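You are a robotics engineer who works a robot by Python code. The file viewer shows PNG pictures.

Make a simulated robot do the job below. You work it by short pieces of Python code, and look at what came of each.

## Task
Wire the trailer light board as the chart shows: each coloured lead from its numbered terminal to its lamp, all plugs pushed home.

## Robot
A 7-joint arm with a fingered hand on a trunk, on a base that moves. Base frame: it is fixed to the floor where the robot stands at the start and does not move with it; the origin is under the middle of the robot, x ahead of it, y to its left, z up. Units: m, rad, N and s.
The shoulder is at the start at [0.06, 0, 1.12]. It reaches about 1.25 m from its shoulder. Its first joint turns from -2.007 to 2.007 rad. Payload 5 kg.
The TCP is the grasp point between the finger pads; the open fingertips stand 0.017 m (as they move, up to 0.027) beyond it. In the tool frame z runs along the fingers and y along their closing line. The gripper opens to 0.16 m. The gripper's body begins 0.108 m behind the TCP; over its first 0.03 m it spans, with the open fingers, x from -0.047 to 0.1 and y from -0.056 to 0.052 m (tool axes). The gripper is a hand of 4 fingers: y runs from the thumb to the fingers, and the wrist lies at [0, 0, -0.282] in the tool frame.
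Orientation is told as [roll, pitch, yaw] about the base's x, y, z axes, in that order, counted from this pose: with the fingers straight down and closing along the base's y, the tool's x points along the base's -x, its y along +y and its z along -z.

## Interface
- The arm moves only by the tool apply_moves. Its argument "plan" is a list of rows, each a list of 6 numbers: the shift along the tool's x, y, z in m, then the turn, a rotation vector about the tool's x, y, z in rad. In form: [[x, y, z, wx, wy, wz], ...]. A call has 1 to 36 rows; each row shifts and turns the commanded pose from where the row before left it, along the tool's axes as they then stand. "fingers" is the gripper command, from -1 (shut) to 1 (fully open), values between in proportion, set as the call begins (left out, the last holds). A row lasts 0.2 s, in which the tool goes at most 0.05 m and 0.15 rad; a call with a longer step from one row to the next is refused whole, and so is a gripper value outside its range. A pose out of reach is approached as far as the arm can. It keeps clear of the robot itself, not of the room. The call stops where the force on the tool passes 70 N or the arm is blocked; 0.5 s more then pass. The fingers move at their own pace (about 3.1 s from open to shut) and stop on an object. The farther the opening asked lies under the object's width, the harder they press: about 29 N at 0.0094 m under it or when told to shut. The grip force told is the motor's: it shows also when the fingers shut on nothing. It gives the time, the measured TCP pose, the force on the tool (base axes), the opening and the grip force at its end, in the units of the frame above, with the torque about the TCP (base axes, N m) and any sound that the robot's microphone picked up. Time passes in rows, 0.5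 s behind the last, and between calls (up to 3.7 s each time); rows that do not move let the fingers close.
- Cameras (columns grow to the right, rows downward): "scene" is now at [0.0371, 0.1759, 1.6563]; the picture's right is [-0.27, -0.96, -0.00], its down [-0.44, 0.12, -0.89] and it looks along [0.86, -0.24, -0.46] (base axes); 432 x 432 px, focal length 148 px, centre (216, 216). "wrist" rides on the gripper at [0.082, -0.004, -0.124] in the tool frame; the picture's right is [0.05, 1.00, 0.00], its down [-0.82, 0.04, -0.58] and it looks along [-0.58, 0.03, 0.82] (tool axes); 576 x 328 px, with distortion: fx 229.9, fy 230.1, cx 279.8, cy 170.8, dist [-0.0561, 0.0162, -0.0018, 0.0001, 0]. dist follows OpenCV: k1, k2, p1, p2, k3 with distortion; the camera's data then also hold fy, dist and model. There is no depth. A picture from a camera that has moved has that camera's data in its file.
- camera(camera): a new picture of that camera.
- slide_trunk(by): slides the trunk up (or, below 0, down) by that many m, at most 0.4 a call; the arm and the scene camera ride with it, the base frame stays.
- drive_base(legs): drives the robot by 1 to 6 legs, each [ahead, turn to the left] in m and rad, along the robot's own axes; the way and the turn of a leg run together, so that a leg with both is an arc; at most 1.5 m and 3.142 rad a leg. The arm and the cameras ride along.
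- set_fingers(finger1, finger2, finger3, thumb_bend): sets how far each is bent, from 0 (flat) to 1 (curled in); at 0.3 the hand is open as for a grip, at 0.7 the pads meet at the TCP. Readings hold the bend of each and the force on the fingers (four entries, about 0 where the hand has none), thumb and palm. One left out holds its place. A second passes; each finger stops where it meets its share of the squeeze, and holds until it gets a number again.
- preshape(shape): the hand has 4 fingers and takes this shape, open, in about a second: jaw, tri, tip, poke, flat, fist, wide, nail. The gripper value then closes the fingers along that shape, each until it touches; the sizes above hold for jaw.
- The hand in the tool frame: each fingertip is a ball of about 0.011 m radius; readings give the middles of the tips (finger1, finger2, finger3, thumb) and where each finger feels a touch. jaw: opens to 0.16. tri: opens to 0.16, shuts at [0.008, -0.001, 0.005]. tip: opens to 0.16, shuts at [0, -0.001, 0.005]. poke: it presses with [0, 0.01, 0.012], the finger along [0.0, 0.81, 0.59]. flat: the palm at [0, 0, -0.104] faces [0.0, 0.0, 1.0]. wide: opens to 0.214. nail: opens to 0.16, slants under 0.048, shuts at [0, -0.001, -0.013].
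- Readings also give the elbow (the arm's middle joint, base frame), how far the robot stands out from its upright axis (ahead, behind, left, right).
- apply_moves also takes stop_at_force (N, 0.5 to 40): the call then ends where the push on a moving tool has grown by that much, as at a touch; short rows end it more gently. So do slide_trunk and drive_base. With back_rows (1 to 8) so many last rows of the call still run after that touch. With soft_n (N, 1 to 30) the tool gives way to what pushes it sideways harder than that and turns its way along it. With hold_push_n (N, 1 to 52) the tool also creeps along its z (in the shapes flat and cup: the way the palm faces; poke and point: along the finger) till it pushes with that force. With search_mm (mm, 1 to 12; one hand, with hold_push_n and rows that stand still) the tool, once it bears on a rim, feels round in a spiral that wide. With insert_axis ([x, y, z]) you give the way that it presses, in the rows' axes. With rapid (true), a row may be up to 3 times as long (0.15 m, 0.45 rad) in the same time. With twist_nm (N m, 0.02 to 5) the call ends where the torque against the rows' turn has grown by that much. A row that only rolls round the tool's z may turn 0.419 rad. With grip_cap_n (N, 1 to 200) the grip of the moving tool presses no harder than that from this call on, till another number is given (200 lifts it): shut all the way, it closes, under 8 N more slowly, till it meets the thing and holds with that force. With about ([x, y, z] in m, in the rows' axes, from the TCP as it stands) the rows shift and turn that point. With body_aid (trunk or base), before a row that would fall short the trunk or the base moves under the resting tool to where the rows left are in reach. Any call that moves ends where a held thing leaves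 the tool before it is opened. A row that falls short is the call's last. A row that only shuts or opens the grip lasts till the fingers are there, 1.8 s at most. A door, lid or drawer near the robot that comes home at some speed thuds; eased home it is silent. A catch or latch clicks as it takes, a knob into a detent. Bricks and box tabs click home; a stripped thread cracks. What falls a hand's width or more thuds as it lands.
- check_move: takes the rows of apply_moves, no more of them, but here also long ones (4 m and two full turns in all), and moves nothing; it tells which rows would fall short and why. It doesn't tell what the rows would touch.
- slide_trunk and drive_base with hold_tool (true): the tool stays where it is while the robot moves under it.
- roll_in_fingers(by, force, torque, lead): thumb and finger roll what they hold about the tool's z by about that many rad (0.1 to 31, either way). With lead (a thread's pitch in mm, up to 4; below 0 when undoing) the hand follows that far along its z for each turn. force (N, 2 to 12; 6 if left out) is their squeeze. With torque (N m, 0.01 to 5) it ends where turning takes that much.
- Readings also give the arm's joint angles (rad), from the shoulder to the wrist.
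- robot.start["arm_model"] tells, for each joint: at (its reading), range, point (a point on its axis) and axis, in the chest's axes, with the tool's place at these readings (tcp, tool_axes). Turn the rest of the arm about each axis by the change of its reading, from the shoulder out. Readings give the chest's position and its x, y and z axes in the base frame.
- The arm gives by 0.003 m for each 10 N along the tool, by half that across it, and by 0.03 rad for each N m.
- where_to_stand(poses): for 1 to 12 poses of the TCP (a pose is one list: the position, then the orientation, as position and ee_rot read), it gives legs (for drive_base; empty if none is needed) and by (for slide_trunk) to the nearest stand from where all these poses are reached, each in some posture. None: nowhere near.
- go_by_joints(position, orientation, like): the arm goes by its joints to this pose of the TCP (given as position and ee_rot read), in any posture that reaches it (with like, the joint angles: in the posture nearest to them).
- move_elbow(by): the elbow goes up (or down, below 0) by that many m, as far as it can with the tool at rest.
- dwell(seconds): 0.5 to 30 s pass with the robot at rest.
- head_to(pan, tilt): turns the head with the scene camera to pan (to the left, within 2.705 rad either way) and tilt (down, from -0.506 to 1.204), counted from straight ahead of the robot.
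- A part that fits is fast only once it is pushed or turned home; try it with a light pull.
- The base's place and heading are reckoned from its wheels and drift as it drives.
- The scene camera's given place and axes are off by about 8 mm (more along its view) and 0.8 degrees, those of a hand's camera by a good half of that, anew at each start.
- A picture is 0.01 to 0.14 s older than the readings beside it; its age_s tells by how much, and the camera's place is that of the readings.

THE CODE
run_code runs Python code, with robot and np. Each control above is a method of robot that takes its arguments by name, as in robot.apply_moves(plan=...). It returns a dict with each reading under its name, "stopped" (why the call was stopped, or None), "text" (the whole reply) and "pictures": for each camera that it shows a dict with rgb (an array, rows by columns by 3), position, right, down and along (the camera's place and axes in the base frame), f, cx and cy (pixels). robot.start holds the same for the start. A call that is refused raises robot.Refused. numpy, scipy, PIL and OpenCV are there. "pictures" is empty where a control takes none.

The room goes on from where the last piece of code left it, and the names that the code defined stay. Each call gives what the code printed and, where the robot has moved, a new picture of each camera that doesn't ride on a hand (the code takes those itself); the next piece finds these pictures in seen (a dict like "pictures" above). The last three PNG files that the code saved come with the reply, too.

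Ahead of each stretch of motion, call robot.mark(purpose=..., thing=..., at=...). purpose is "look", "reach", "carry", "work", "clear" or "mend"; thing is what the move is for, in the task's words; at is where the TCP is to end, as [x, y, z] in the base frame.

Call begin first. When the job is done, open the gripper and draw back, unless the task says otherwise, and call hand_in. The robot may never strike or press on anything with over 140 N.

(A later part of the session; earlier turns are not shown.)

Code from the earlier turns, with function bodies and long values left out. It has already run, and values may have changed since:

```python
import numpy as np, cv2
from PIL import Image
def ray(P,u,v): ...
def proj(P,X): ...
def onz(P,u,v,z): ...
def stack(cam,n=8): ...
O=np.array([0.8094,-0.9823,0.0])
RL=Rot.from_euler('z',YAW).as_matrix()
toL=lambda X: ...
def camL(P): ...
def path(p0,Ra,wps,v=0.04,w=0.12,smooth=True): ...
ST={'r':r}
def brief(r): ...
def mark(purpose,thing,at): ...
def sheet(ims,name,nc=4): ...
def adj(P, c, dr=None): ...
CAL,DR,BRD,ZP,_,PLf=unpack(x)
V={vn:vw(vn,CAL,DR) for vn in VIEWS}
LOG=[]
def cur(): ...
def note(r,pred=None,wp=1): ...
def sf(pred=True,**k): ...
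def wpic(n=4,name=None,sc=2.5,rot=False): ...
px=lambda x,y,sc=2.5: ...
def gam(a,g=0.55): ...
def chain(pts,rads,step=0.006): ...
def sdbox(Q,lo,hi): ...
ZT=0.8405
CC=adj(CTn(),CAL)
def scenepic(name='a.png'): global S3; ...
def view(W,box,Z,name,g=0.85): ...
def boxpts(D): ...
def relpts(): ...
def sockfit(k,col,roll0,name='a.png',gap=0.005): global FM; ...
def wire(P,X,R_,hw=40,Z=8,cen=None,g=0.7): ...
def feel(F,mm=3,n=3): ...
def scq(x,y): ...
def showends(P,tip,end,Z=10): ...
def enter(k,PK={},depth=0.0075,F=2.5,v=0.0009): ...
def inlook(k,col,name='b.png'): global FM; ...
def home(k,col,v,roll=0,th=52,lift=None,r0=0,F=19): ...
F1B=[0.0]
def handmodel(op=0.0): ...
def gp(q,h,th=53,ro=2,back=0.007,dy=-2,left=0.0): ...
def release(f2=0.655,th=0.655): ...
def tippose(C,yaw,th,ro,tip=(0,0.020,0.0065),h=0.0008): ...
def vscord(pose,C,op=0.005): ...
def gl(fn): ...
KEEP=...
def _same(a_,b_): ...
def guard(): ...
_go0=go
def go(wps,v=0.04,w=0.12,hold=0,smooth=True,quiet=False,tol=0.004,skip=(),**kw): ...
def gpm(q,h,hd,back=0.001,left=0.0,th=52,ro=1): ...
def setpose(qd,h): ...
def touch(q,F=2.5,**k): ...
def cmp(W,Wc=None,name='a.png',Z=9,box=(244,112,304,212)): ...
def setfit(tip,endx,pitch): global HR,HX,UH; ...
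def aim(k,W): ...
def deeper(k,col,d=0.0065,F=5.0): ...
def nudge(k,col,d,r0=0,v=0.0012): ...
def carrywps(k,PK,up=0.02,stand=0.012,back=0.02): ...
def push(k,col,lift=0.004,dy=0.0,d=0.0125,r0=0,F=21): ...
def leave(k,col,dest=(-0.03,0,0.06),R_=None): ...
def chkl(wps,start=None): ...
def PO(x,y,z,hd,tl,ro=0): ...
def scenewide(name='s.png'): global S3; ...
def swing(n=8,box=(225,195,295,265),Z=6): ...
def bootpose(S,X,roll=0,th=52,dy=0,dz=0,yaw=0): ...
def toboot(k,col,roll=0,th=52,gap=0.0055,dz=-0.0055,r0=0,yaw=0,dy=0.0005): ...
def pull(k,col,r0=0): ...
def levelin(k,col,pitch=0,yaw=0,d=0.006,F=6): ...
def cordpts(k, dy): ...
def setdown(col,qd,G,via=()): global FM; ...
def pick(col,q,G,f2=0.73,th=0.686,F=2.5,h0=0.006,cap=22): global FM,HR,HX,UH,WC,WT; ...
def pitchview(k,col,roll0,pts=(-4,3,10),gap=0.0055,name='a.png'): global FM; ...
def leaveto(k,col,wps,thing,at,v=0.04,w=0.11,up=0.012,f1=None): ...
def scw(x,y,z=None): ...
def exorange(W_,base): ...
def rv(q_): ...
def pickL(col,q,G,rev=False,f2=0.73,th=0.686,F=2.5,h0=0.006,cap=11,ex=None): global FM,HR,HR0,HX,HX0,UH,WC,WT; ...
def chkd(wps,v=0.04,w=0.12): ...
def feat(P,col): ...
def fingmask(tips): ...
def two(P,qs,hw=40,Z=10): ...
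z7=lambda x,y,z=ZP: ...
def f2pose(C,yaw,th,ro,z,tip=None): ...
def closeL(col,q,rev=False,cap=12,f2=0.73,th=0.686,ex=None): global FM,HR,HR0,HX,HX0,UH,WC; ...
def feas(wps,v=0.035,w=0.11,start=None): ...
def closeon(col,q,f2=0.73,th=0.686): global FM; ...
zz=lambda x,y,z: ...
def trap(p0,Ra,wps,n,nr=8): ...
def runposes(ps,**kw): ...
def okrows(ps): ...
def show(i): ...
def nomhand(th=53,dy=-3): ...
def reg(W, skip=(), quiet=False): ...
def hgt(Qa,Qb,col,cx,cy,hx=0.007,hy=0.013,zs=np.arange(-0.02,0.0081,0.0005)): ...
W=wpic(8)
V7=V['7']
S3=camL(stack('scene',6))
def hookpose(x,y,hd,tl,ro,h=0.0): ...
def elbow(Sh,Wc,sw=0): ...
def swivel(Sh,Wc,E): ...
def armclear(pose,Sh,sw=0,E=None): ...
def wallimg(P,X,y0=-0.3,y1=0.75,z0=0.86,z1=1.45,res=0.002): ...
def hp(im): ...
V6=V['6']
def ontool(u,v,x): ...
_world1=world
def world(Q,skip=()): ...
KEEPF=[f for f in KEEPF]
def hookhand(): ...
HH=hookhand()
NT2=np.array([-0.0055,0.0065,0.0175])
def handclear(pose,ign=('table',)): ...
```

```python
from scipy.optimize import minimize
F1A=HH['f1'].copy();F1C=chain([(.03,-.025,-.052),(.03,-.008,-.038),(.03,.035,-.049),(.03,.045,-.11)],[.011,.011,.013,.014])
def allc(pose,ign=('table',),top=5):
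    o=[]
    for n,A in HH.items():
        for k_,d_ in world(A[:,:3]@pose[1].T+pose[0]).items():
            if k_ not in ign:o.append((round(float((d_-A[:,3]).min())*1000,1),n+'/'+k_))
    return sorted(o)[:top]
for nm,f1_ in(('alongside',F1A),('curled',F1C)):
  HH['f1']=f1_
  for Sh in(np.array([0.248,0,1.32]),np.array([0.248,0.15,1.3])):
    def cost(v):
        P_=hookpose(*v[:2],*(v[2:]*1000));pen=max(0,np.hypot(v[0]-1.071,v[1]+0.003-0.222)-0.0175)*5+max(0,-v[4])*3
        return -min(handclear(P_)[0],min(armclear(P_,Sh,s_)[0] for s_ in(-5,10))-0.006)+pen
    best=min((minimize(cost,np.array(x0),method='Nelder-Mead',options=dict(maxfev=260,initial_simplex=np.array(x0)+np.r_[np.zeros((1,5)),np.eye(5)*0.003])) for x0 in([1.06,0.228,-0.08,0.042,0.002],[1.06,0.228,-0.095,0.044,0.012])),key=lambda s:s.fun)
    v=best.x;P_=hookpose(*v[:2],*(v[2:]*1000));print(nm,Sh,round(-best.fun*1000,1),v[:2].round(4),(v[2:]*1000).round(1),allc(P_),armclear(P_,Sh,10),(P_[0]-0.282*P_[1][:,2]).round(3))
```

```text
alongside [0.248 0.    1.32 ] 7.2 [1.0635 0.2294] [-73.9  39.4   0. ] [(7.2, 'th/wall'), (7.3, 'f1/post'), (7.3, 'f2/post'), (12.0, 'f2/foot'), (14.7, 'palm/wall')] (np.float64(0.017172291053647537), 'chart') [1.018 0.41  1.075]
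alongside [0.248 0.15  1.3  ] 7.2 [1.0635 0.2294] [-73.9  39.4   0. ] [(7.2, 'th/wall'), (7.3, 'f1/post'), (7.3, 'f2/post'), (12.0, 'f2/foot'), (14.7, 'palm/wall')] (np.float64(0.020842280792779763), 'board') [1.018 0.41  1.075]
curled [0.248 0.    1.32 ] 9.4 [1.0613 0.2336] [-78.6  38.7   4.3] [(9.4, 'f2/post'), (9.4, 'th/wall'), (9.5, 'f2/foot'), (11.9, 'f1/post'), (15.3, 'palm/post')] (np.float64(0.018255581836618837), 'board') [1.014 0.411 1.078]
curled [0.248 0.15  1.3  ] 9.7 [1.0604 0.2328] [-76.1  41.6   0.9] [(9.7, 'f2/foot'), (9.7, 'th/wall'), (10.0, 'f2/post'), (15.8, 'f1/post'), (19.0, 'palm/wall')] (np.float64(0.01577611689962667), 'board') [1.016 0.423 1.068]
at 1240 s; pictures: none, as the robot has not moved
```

```python
HH['f1']=F1A
Sh=np.array([0.26,0.227,1.318])
DR=[(1.0635,0.229,-74,39),(1.058,0.33,-77,39),(1.055,0.45,-78,38),(1.05,0.54,-72,36),(1.025,0.595,-60,35),(0.97,0.612,-46,35),(0.88,0.613,-30,35),(0.76,0.61,-12,35),(0.62,0.60,2,35),(0.50,0.575,12,35)]
DP=[hookpose(x,y,hd,tl,1.0) for x,y,hd,tl in DR]
EN=[hookpose(1.03,0.46,-74,39,1,0.24),hookpose(1.05,0.33,-75,39,1,0.10),hookpose(1.0625,0.24,-74,39,1,0.022),DP[0]]
def rep(ps,Sh,step=1):
    for P_ in ps[::step]:
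        Wc=P_[0]-0.282*P_[1][:,2];a=[armclear(P_,Sh,s_) for s_ in(0,20,40)]
        print((P_[0]+P_[1]@NT2).round(3),allc(P_,ign=('table','foot'),top=2),allc(P_,ign=('table',),top=1),'D',round(np.linalg.norm(Wc-Sh),3),[(round(x[0]*1000),x[1]) for x in a])
rep([EN[0]]+path(*EN[0],EN[1:],0.07,0.2,smooth=False),Sh);print()
rep(path(*DP[0],DP[1:],0.045,0.2,smooth=False),Sh)
S3=camL(stack('scene',6));print([scq(*p).round(3) for p in ()])
scenepic('s.png')
```

```text
[1.03 0.46 1.08] [(41.4, 'th/wall'), (50.0, 'palm/wall')] [(41.4, 'th/wall')] D 0.83 [(84, 'wall'), (84, 'wall'), (84, 'wall')]
[1.037 0.414 1.031] [(34.1, 'th/wall'), (42.7, 'palm/wall')] [(34.1, 'th/wall')] D 0.818 [(76, 'wall'), (76, 'wall'), (76, 'wall')]
[1.044 0.369 0.982] [(26.8, 'th/wall'), (28.9, 'f3/board')] [(26.8, 'th/wall')] D 0.81 [(68, 'wall'), (68, 'wall'), (68, 'wall')]
[1.051 0.323 0.934] [(16.2, 'f3/strut'), (17.9, 'palm/strut')] [(16.2, 'f3/strut')] D 0.808 [(61, 'wall'), (61, 'wall'), (56, 'chart')]
[1.058 0.272 0.89 ] [(13.1, 'th/wall'), (13.4, 'palm/strut')] [(13.1, 'th/wall')] D 0.806 [(51, 'board'), (51, 'board'), (24, 'chart')]
[1.064 0.229 0.84 ] [(5.9, 'f1/post'), (6.1, 'f2/post')] [(5.9, 'f1/post')] D 0.813 [(19, 'board'), (19, 'board'), (-3, 'chart')]

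[1.061 0.272 0.84 ] [(9.2, 'th/wall'), (17.8, 'palm/wall')] [(9.2, 'th/wall')] D 0.825 [(20, 'board'), (20, 'board'), (20, 'board')]
[1.059 0.316 0.84 ] [(10.4, 'th/wall'), (19.0, 'palm/wall')] [(10.4, 'th/wall')] D 0.84 [(22, 'board'), (22, 'board'), (22, 'board')]
[1.057 0.359 0.84 ] [(11.3, 'th/wall'), (19.8, 'palm/wall')] [(8.6, 'f2/foot')] D 0.855 [(23, 'board'), (23, 'board'), (23, 'board')]
[1.056 0.403 0.84 ] [(12.0, 'th/wall'), (20.5, 'palm/wall')] [(8.2, 'f2/foot')] D 0.871 [(28, 'board'), (28, 'board'), (28, 'board')]
[1.055 0.447 0.84 ] [(12.7, 'th/wall'), (21.1, 'palm/wall')] [(10.7, 'f2/foot')] D 0.889 [(46, 'wall'), (46, 'wall'), (42, 'board')]
[1.053 0.49  0.841] [(17.0, 'th/wall'), (24.9, 'palm/wall')] [(17.0, 'th/wall')] D 0.898 [(56, 'wall'), (56, 'wall'), (56, 'wall')]
[1.05  0.533 0.841] [(21.7, 'th/wall'), (29.1, 'palm/wall')] [(21.7, 'th/wall')] D 0.908 [(65, 'wall'), (65, 'wall'), (65, 'wall')]
[1.035 0.573 0.841] [(29.3, 'f1/board'), (31.8, 'f2/board')] [(29.3, 'f1/board')] D 0.894 [(101, 'wall'), (101, 'wall'), (95, 'board')]
[1.008 0.6   0.84 ] [(19.3, 'f1/board'), (35.8, 'f2/board')] [(19.3, 'f1/board')] D 0.862 [(131, 'board'), (126, 'board'), (112, 'board')]
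[0.967 0.612 0.84 ] [(18.9, 'f1/board'), (37.4, 'f2/board')] [(18.9, 'f1/board')] D 0.811 [(133, 'board'), (133, 'board'), (128, 'board')]
[0.925 0.612 0.84 ] [(16.8, 'f1/board'), (36.6, 'f2/board')] [(16.8, 'f1/board')] D 0.76 [(145, 'board'), (145, 'board'), (145, 'board')]
[0.883 0.613 0.84 ] [(30.6, 'f1/board'), (45.4, 'cam/board')] [(30.6, 'f1/board')] D 0.711 [(168, 'board'), (168, 'board'), (168, 'board')]
[0.84  0.612 0.84 ] [(57.1, 'f1/board'), (61.8, 'f1/plugs')] [(57.1, 'f1/board')] D 0.665 [(188, 'table'), (188, 'table'), (188, 'table')]
[0.798 0.611 0.84 ] [(79.9, 'f1/plugs'), (92.6, 'f1/board')] [(79.9, 'f1/plugs')] D 0.622 [(187, 'table'), (187, 'table'), (187, 'table')]
[0.755 0.61  0.84 ] [(108.1, 'f1/plugs'), (127.8, 'cam/lamp')] [(108.1, 'f1/plugs')] D 0.581 [(187, 'table'), (187, 'table'), (187, 'table')]
[0.712 0.607 0.84 ] [(141.2, 'f1/plugs'), (164.9, 'cam/lamp')] [(141.2, 'f1/plugs')] D 0.545 [(187, 'table'), (187, 'table'), (187, 'table')]
[0.669 0.603 0.84 ] [(177.0, 'f1/plugs'), (202.7, 'f2/plugs')] [(177.0, 'f1/plugs')] D 0.511 [(187, 'table'), (187, 'table'), (187, 'table')]
[0.626 0.6   0.84 ] [(214.8, 'f1/plugs'), (240.3, 'f2/plugs')] [(214.8, 'f1/plugs')] D 0.48 [(187, 'table'), (187, 'table'), (187, 'table')]
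[0.584 0.593 0.84 ] [(251.9, 'f1/plugs'), (277.4, 'f2/plugs')] [(251.9, 'f1/plugs')] D 0.449 [(189, 'table'), (189, 'table'), (189, 'table')]
[0.542 0.584 0.84 ] [(290.2, 'f1/plugs'), (315.5, 'f2/plugs')] [(290.2, 'f1/plugs')] D 0.421 [(199, 'table'), (199, 'table'), (199, 'table')]
[0.5   0.575 0.84 ] [(329.5, 'f1/plugs'), (354.6, 'f2/plugs')] [(329.5, 'f1/plugs')] D 0.397 [(214, 'table'), (214, 'table'), (214, 'table')]
[]
at 1240 s; pictures: s.png
```

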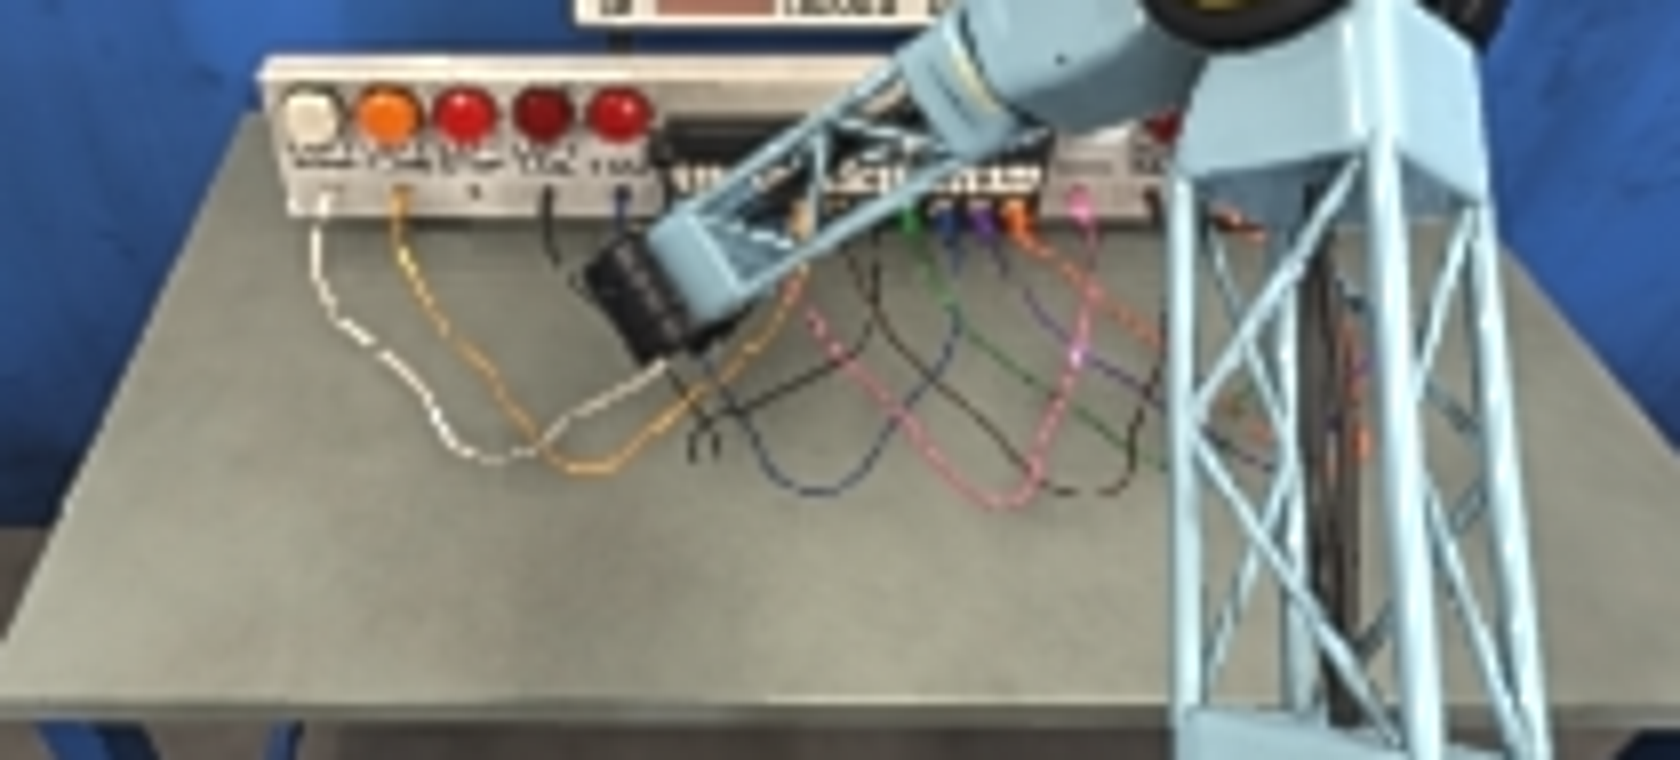

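```python
pa,Ra_=cur();mark('clear','white lead plug in terminal 2',pa+[-0.04,0.01,0.06]);r=release(0.66,0.66);print(r['fingertips'],r['finger forces'])
r=go([(pa+[-0.006,0.003,0.012],Ra_),(pa+[-0.024,0.008,0.038],Ra_),PO(0.79,0.135,0.96,-14,50,-12)],v=0.02,w=0.1,tol=0.01,skip=('2',),quiet=True,grip_cap_n=22)
mark('reach','red lead behind the board',DP[0][0])
r=sf(finger1=0.69,finger2=0.70,thumb_bend=0.70);F1B[0]=0.66
r=robot.slide_trunk(by=0.2);note(r);brief(r)
r=robot.drive_base(legs=[[0.04,0.80],[0.235,0.0]]);note(r);brief(r);print(r['fingertips'],r['bend'])
print(toL(np.array(r['chest position'])),np.degrees(r['robot x, y, heading'][2]-1.072),toL(np.array(r['elbow'])),r['stands out'])
```

```text
[[0.0296, 0.1273, -0.0167], [-0.0002, 0.0194, 0.0067], [-0.0301, -0.0267, -0.0537], [0.0002, -0.0224, 0.004]] [0.0, 0.1, 0.0, 0.0, 0.0, 0.0]
t 1244.2 p [0.7882 0.1345 0.9598] F [ 0.2 -0.5 -0.5] gap 0.0853 grip 0.1 ff [0.0, 0.0, 0.0, 0.0, 0.1, 0.1] q [0.318, 0.787, 0.93, 2.098, 1.162, -1.148, 0.445] stop None ['mean force: [-0.26, -0.05, -0.41]', 'stops so far: 1, the hardest at 83 N']
   [[0.0302, 0.0835, 0.0115], [0.0002, 0.0107, 0.0065], [-0.0301, -0.0267, -0.0537], [0.0003, -0.0133, 0.0035]] [0.32, 0.7, 1.0, 0.7]
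t 1247.1 p [0.7877 0.1359 1.1589] F [0.1 0.2 0.4] gap 0.0643 grip 0.1 ff [0.1, 0.0, 0.1, 0.0, 0.0, 0.0] q [0.319, 0.787, 0.93, 2.098, 1.161, -1.148, 0.445] stop None ['stops so far: 1, the hardest at 83 N']
t 1251.1 p [0.6637 0.8208 1.1602] F [-0.8 -0.2  0.9] gap 0.0642 grip 0.1 ff [0.1, 0.0, 0.0, 0.0, 0.1, 0.0] q [0.318, 0.787, 0.93, 2.098, 1.162, -1.147, 0.445] stop None ['stops so far: 1, the hardest at 83 N']
[[0.0298, 0.0587, 0.0177], [0.0002, 0.0107, 0.0065], [-0.0301, -0.0267, -0.0537], [0.0003, -0.0133, 0.0035]] [0.42, 0.7, 1.0, 0.7]
[0.2191 0.1806 1.3178] 45.320961594848114 [0.5791 0.4209 1.6522] [0.805, 0.31, 0.35, 0.35]
at 1251 s; pictures: scene
```

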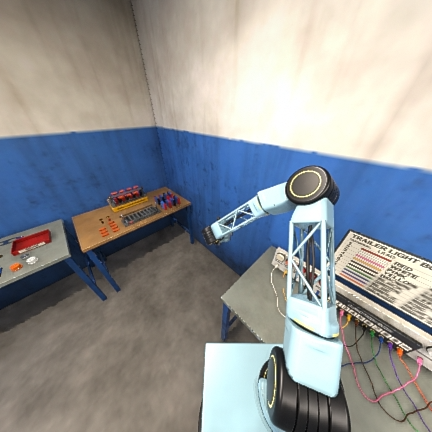

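```python
def shoulder(r=None):
    r=r or ST['r'];return toL(np.array(r['chest position'])+0.06*np.array(r['chest axes'][0]))
def armrep(r=None):
    r=r or ST['r'];Sh=shoulder(r);P_=cur();E=toL(np.array(r['elbow']));Wc=P_[0]-0.282*P_[1][:,2]
    a=armclear(P_,Sh,E=E);print('shoulder',Sh.round(3),'swivel',round(swivel(Sh,Wc,E)),'D',round(np.linalg.norm(Wc-Sh),3),'arm',round(a[0]*1000),a[1],'hand',allc(P_,top=3),'q',r['joint angles'])
def hooknow():
    p_,R_=cur();return p_+R_@NT2
armrep()
E0=hookpose(1.015,0.48,-74,39,1,0.25)
wps=[PO(0.84,0.68,1.15,-22,44,-5),E0];print(feas(wps,0.035,0.12));ps=path(*cur(),wps,0.035,0.12)
print(min(handclear(P_) for P_ in ps),min(armclear(P_,shoulder(),s_) for P_ in ps for s_ in(0,30,55)))
r=sf(finger1=0.69)
r=_go0(wps,v=0.035,w=0.12);armrep();print(r['fingertips'],r['bend'])
W=wpic(6);view(W,(0,0,576,328),3,'a.png',0.7)
```

```text
shoulder [0.261 0.223 1.318] swivel 35 D 0.554 arm 417 chart hand [(354.9, 'f2/board'), (362.0, 'f3/board'), (362.8, 'f1/board')] q [0.318, 0.787, 0.93, 2.098, 1.162, -1.147, 0.445]
(True, 18, 'every row is in reach')
(np.float64(0.05644038515591672), 'th/wall') (np.float64(0.0994899690850845), 'wall')
t 1252.0 p [0.6639 0.8225 1.1588] F [ 0.2 -0.4 -0.1] gap 0.061 grip 0.1 ff [0.0, 0.0, 0.0, 0.0, 0.1, 0.1] q [0.318, 0.787, 0.929, 2.098, 1.162, -1.147, 0.447] stop None ['mean force: [-0.16, 0.04, 0.1]', 'stops so far: 1, the hardest at 83 N']
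   [[0.0299, 0.0544, 0.0198], [0.0002, 0.0107, 0.0065], [-0.0301, -0.0267, -0.0537], [0.0003, -0.0133, 0.0035]] [0.44, 0.7, 1.0, 0.7]
t 1256.1 p [1.0176 0.4878 1.1064] F [-0.4  0.1 -0.5] gap 0.0623 grip 0.2 ff [0.1, 0.1, 0.1, 0.0, 0.0, 0.0] q [0.618, 1.077, 0.714, 1.262, 1.906, -1.525, 0.845] stop None ["joints allow a turn about the tool's z of: [2.269, -3.84]", 'stops so far: 1, the hardest at 83 N']
  est [1.0188 0.4881 1.107 ] err [-0.0015 -0.0003 -0.0013] 0.0077
shoulder [0.263 0.223 1.317] swivel 35 D 0.827 arm 99 wall hand [(56.7, 'th/wall'), (65.2, 'palm/wall'), (82.3, 'f2/board')] q [0.618, 1.077, 0.714, 1.262, 1.906, -1.525, 0.845]
[[0.0306, 0.0568, 0.0185], [0.0002, 0.0107, 0.0065], [-0.0301, -0.0267, -0.0537], [0.0003, -0.0133, 0.0035]] [0.43, 0.7, 1.0, 0.7]
at 1256 s; pictures: scene, a.png
```

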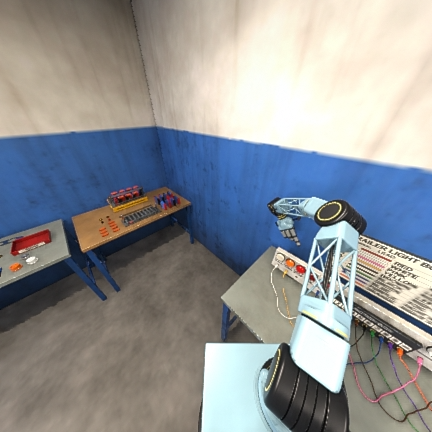

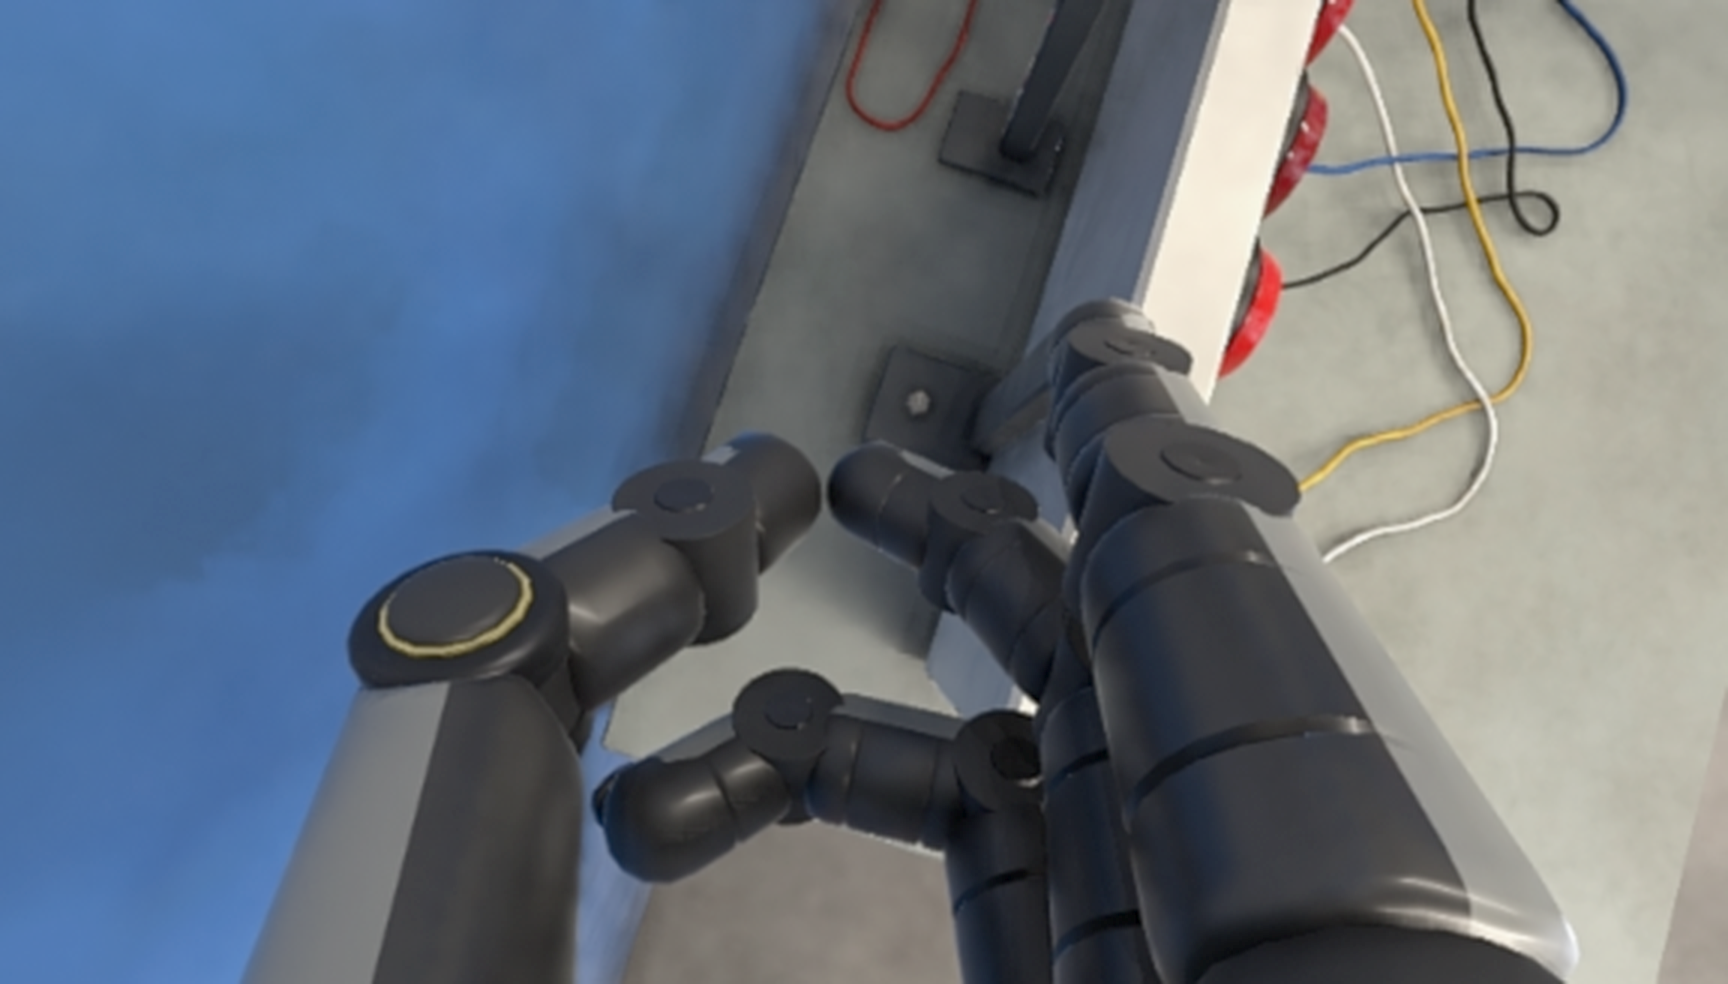

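```python
import inspect
W=wpic(6)
Pw=adj(W,CAL)
def draw_ref(P,sc=3,off=np.zeros(3)):
    im=np.array(Image.fromarray(P['rgb']).resize((int(P['rgb'].shape[1]*sc),int(P['rgb'].shape[0]*sc)),Image.BICUBIC))
    def ln(pts,c):
        pts=np.array(pts,float)+off
        Q=np.concatenate([np.linspace(pts[i],pts[i+1],12) for i in range(len(pts)-1)])
        ok=((Q-P['position'])@P['along'])>0.02
        uv=(proj(P,Q[ok])+0.5)*sc-0.5
        for i in range(len(uv)-1):
            if np.abs(uv[i:i+2]).max()<5000: cv2.line(im,tuple(np.round(uv[i]).astype(int)),tuple(np.round(uv[i+1]).astype(int)),c,1)
    ln([(0.455,0.66,ZT),(1.106,0.66,ZT),(1.106,-0.2,ZT)],(0,255,0))
    ln([(0.958,0.21,ZT+0.004),(1.028,0.21,ZT+0.004),(1.028,0.26,ZT+0.004),(0.958,0.26,ZT+0.004),(0.958,0.21,ZT+0.004)],(255,255,0))
    ln([(0.946,0.376,ZT+0.01),(1.019,0.376,ZT+0.01),(1.019,0.442,ZT+0.01),(0.946,0.442,ZT+0.01)],(255,255,0))
    ln([(0.946,-0.3,1.033),(0.946,0.555,1.033),(0.909,0.555,1.033),(0.909,-0.3,1.033)],(0,255,255))
    ln([(0.993,0.242,ZT),(0.993,0.242,1.2)],(255,0,255));ln([(0.973,0.242,ZT),(0.973,0.242,1.2)],(255,0,255))
    a=np.linspace(0,np.pi,10);ln(np.c_[1.071+0.027*np.cos(a),0.222+0.027*np.sin(a),np.full(10,ZT+0.002)],(0,0,255))
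    return im
Image.fromarray(draw_ref(Pw)).save('a.png')
Sc=camL(stack('scene',4));Image.fromarray(draw_ref(Sc)).save('b.png')
```

```text
at 1256 s; pictures: a.png, b.png
```

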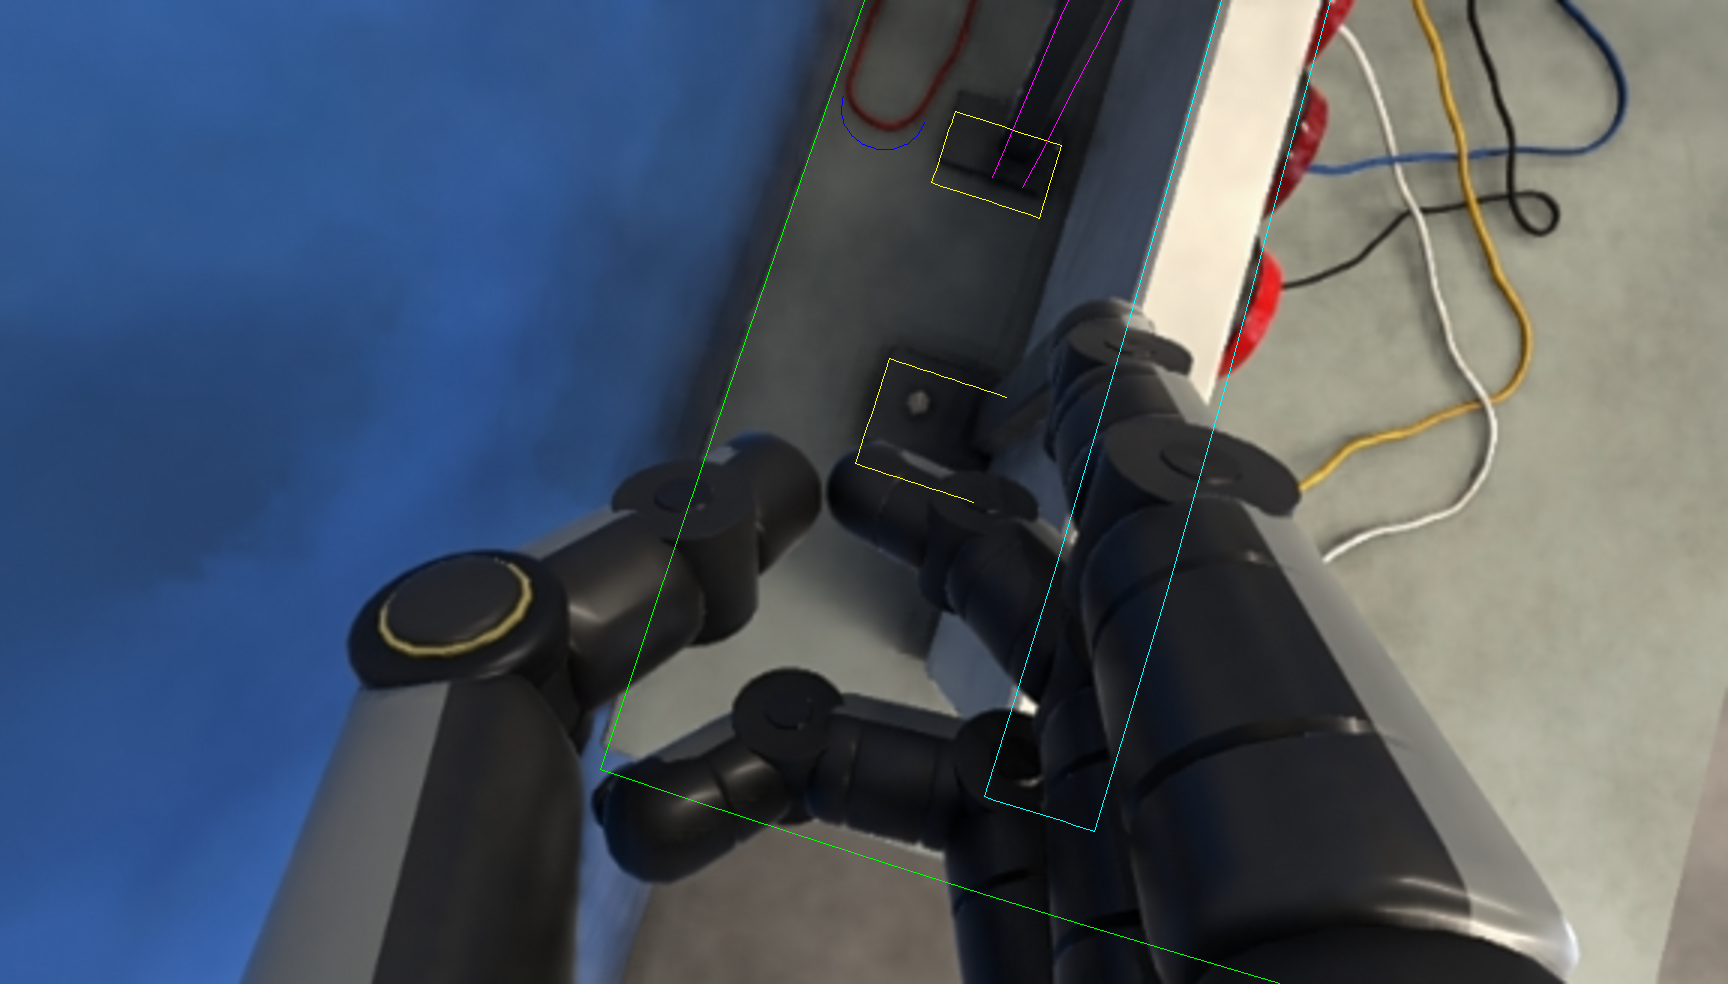

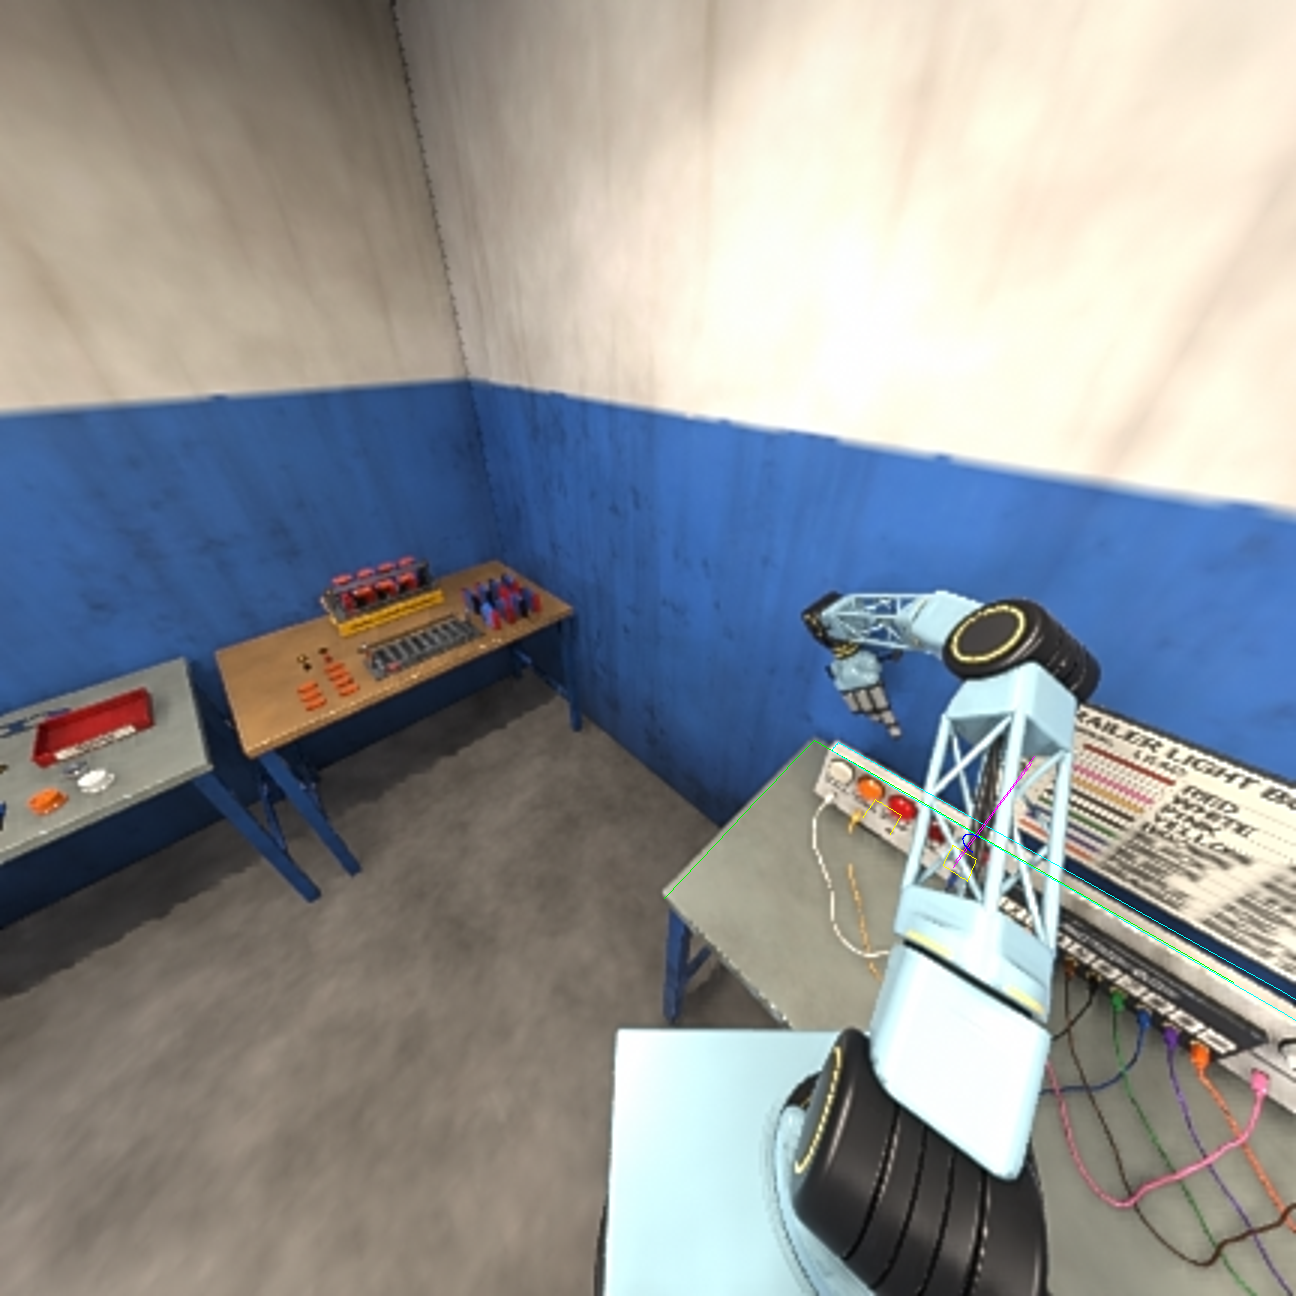

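```python
im=Image.fromarray(gam(W['rgb'],0.55) if False else (255*(W['rgb']/255.)**0.55).astype(np.uint8))
im.crop((220,0,460,180)).resize((1680,1260),Image.BICUBIC).save('a.png')
for nme,(u,v,z) in dict(apex=(890,130,ZT+.002),pf1=(958,92,ZT+.004),pf2=(938,160,ZT+.004),pf3=(1038,195,ZT+.004),bf=(893,345,ZT+.01),bolt=(918,402,ZT+.014),e1=(855,10,ZT),e2=(705,450,ZT),c=(605,748,ZT),bt1=(1222,5,1.033),bt2=(1137,303,1.033),bf1=(1325,5,1.033),bf2=(1208,400,1.033)).items():
    print(nme,onz(Pw,*px(u,v,3),z).round(4))
print(type(V7), V7['position'] if isinstance(V7,dict) else '')
```

```text
apex [1.0633 0.2339 0.8425]
pf1 [1.0302 0.1971 0.8445]
pf2 [1.0288 0.2444 0.8445]
pf3 [0.963  0.2459 0.8445]
bf [1.0196 0.3674 0.8505]
bolt [0.9953 0.3965 0.8545]
e1 [1.1097 0.1615 0.8405]
e2 [1.1076 0.4608 0.8405]
c [1.1076 0.6471 0.8405]
bt1 [0.9453 0.274  1.033 ]
bt2 [0.9452 0.3872 1.033 ]
bf1 [0.9103 0.2613 1.033 ]
bf2 [0.9135 0.4109 1.033 ]
<class 'dict'> [1.0111 0.5353 1.2017]
at 1256 s; pictures: a.png
```

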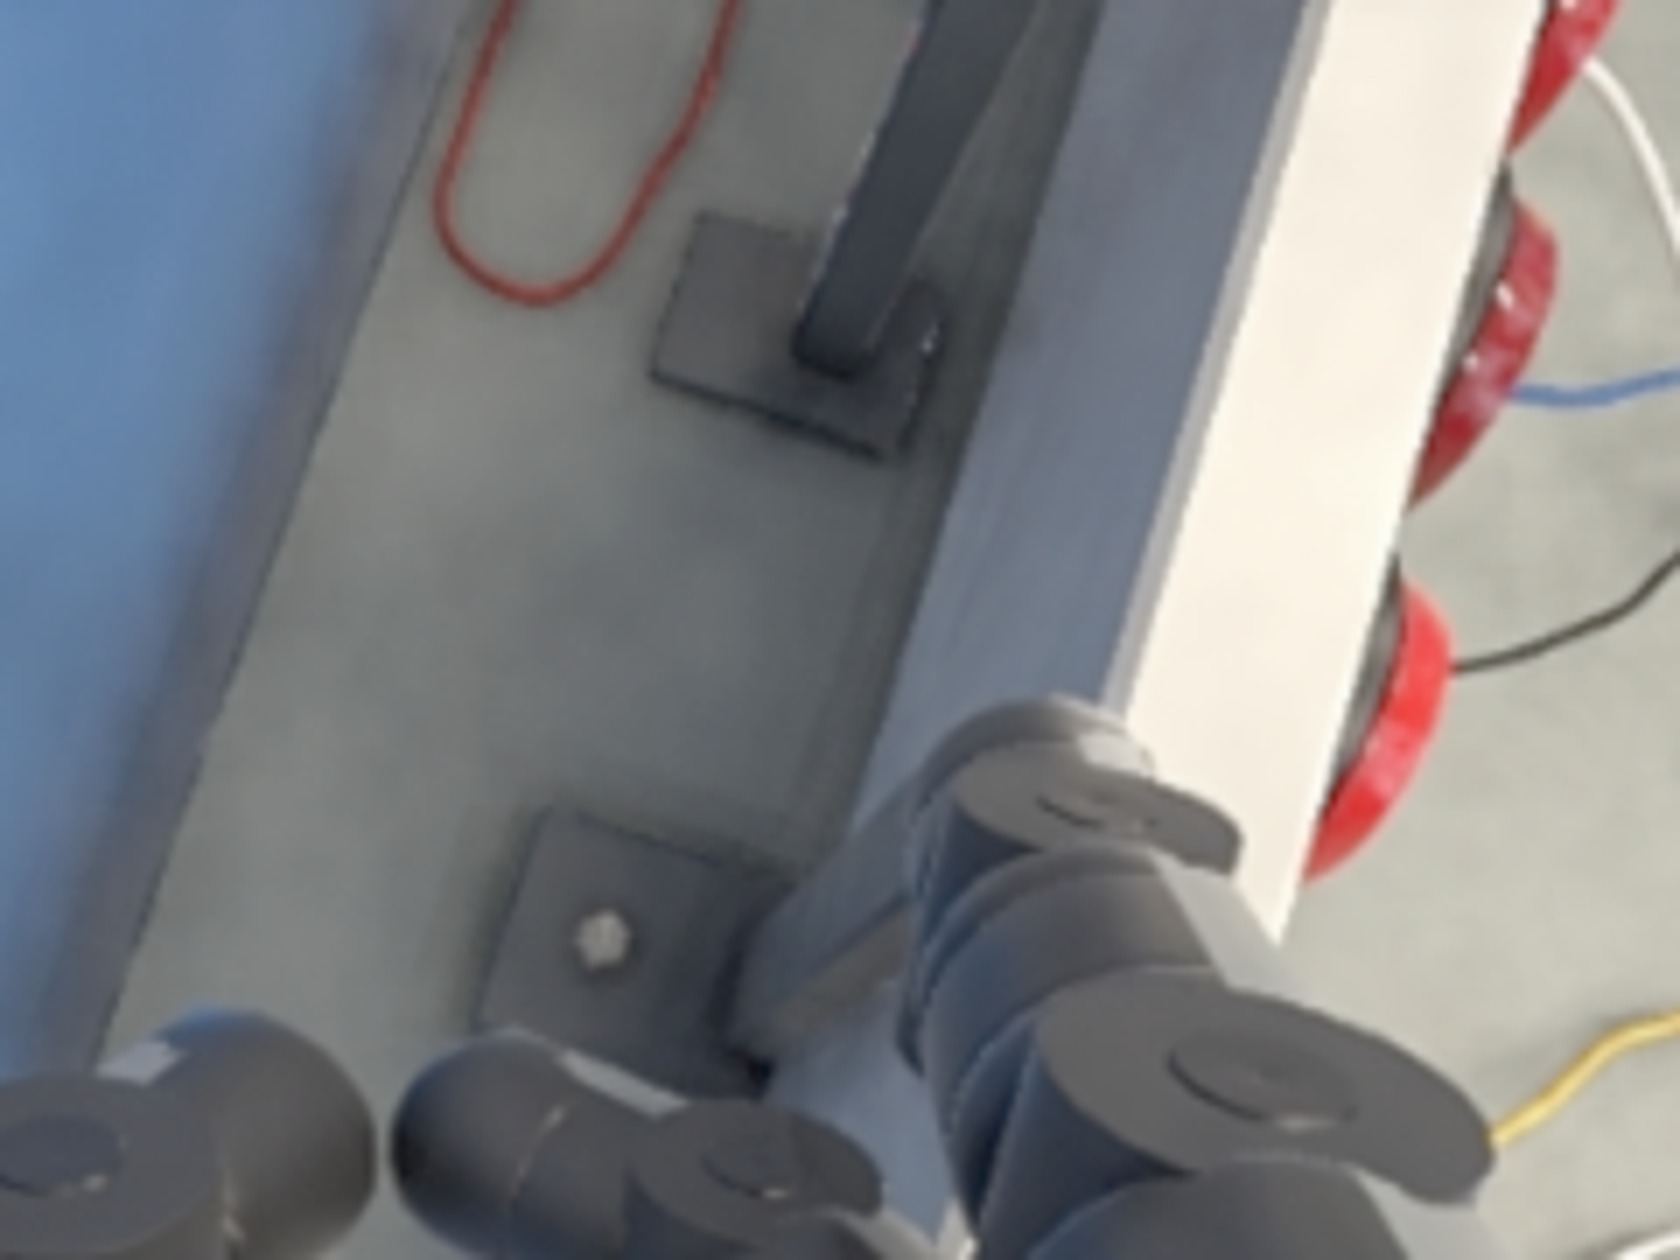

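```python
def topdown(P,x0=0.93,x1=1.14,y0=0.12,y1=0.68,z=ZT+0.003,res=0.0005,off=(0,0),g=0.55):
    xs=np.arange(x1,x0,-res);ys=np.arange(y1,y0,-res);Xg,Yg=np.meshgrid(xs,ys,indexing='ij')
    Q=np.c_[Xg.ravel()+off[0],Yg.ravel()+off[1],np.full(Xg.size,z)];uv=proj(P,Q).reshape(*Xg.shape,2).astype(np.float32)
    im=cv2.remap(P['rgb'],uv[...,0],uv[...,1],cv2.INTER_CUBIC)
    c=Q-P['position'];bad=(np.hypot(c@P['right'],c@P['down'])/np.maximum(c@P['along'],1e-6)>1.7).reshape(Xg.shape);im[bad]=0
    im=(255*(im/255.)**g).astype(np.uint8)
    for x in np.arange(np.ceil(x0*50)/50,x1,0.02):
        r_=int(round((x1-x)/res));im[r_:r_+1,::4]=(255,255,0);cv2.putText(im,'%.2f'%x,(2,r_-2),0,0.4,(255,255,0),1)
    for y in np.arange(np.ceil(y0*50)/50,y1,0.02):
        c_=int(round((y1-y)/res));im[::4,c_:c_+1]=(255,255,0);cv2.putText(im,'%.2f'%y,(c_+2,12),0,0.35,(255,255,0),1)
    return im
sheet([topdown(adj(V7,CAL)),topdown(Pw,off=(0.001,-0.013))],'a.png',nc=1)
```

```text
at 1256 s; pictures: a.png
```

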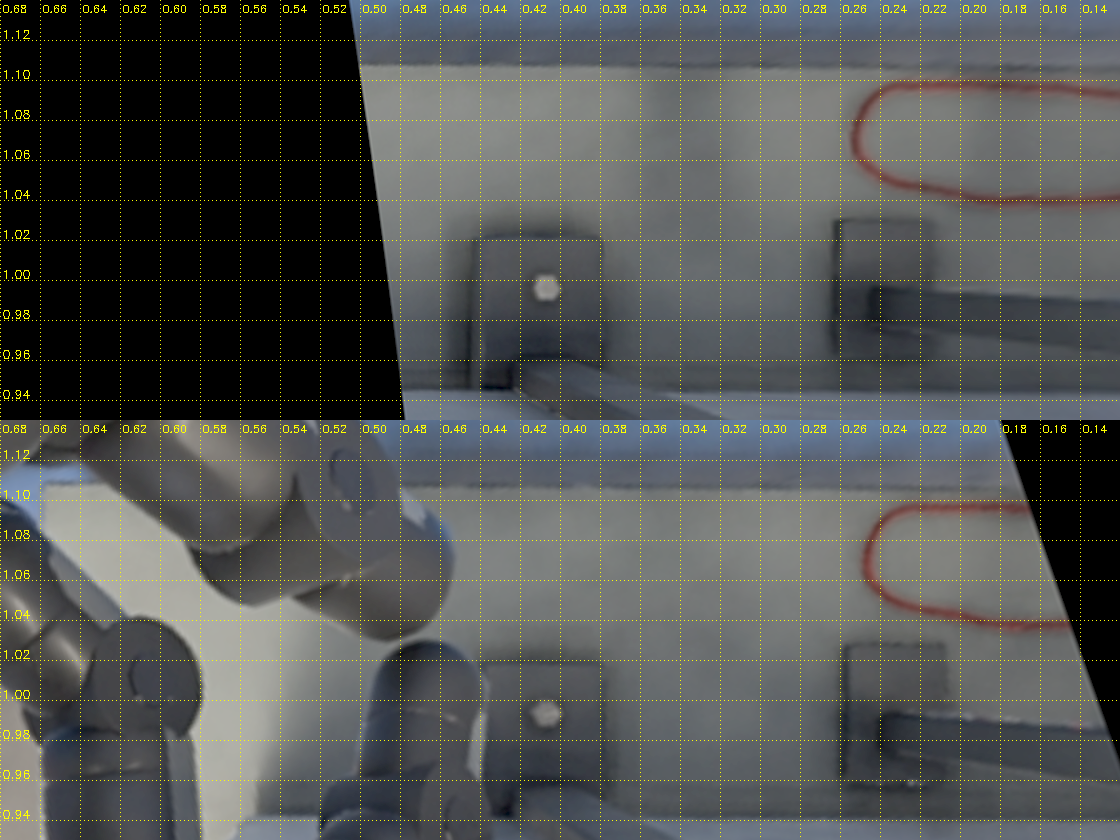

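```python
dL=np.array([-0.001,0.013,0]);O=O-RL@dL;KEEP['O']=O.copy();ST['est']=(ST['est'][0]+dL,ST['est'][1]);guard()
Sh=shoulder();armrep();print(hooknow())
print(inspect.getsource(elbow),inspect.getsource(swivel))
P_=cur();Wc=P_[0]-0.282*P_[1][:,2]
for s_ in(35,25,15,5,0,-10):print(s_,elbow(Sh,Wc,s_).round(3))
for P_ in [cur()]+EN[1:]:
    Wc=P_[0]-0.282*P_[1][:,2];print((P_[0]+P_[1]@NT2).round(3),np.linalg.norm(Wc-Sh).round(3),[(s_,round(armclear(P_,Sh,s_)[0]*1000),armclear(P_,Sh,s_)[1]) for s_ in(-10,0,10,20,30)],allc(P_,top=3))
```

```text
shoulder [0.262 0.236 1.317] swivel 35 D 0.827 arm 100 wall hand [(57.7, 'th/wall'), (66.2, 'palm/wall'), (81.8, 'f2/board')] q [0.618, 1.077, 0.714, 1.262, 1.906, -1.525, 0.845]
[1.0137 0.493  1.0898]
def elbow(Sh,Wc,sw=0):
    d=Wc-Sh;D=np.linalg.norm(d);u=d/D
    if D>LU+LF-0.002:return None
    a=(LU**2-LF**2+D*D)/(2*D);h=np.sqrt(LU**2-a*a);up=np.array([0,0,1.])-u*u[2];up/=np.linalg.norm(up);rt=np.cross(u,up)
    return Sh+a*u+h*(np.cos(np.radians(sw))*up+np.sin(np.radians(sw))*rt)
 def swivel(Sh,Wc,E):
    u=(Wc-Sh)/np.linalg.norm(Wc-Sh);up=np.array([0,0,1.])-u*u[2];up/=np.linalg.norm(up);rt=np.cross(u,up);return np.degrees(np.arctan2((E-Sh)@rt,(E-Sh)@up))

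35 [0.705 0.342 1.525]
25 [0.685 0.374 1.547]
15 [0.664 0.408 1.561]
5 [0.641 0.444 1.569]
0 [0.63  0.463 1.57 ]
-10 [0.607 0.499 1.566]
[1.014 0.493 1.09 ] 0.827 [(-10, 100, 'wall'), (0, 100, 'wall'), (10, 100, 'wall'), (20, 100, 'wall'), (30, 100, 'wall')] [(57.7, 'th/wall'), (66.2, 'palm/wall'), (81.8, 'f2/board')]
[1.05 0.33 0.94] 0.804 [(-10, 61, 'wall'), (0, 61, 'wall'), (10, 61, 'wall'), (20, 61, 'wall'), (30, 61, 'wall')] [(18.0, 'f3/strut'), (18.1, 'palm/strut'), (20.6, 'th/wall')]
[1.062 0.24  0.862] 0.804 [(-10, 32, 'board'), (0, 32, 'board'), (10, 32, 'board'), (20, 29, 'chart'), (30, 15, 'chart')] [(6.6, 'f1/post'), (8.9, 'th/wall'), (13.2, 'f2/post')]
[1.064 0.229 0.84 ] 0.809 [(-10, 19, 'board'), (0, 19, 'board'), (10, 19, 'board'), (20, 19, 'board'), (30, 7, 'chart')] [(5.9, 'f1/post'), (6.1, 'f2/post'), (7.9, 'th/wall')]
at 1256 s; pictures: none, as the robot has not moved
```

```python
r=robot.move_elbow(by=0.04);note(r,cur(),3);brief(r);armrep()
r=sf(finger1=0.67)
```

```text
t 1257.5 p [1.0171 0.503  1.1067] F [-0.7  0.5 -0.4] gap 0.0623 grip 0.1 ff [0.1, 0.0, 0.1, 0.0, 0.0, 0.0] q [0.433, 0.988, 0.353, 1.257, 2.171, -1.353, 0.754] stop None ['stops so far: 1, the hardest at 83 N']
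shoulder [0.262 0.237 1.317] swivel 17 D 0.826 arm 100 wall hand [(57.5, 'th/wall'), (66.0, 'palm/wall'), (81.8, 'f2/board')] q [0.433, 0.988, 0.353, 1.257, 2.171, -1.353, 0.754]
t 1258.8 p [1.0172 0.5027 1.1065] F [-0.4  0.7  0.7] gap 0.0623 grip 0.1 ff [0.0, 0.1, 0.1, 0.0, 0.0, 0.1] q [0.435, 0.988, 0.354, 1.257, 2.171, -1.354, 0.754] stop None ['mean force: [-0.08, -0.26, -0.16]', 'stops so far: 1, the hardest at 83 N']
   [[0.0297, 0.0577, 0.0182], [0.0002, 0.0107, 0.0065], [-0.0301, -0.0267, -0.0537], [0.0003, -0.0133, 0.0035]] [0.44, 0.7, 1.0, 0.7]
at 1259 s; pictures: scene
```

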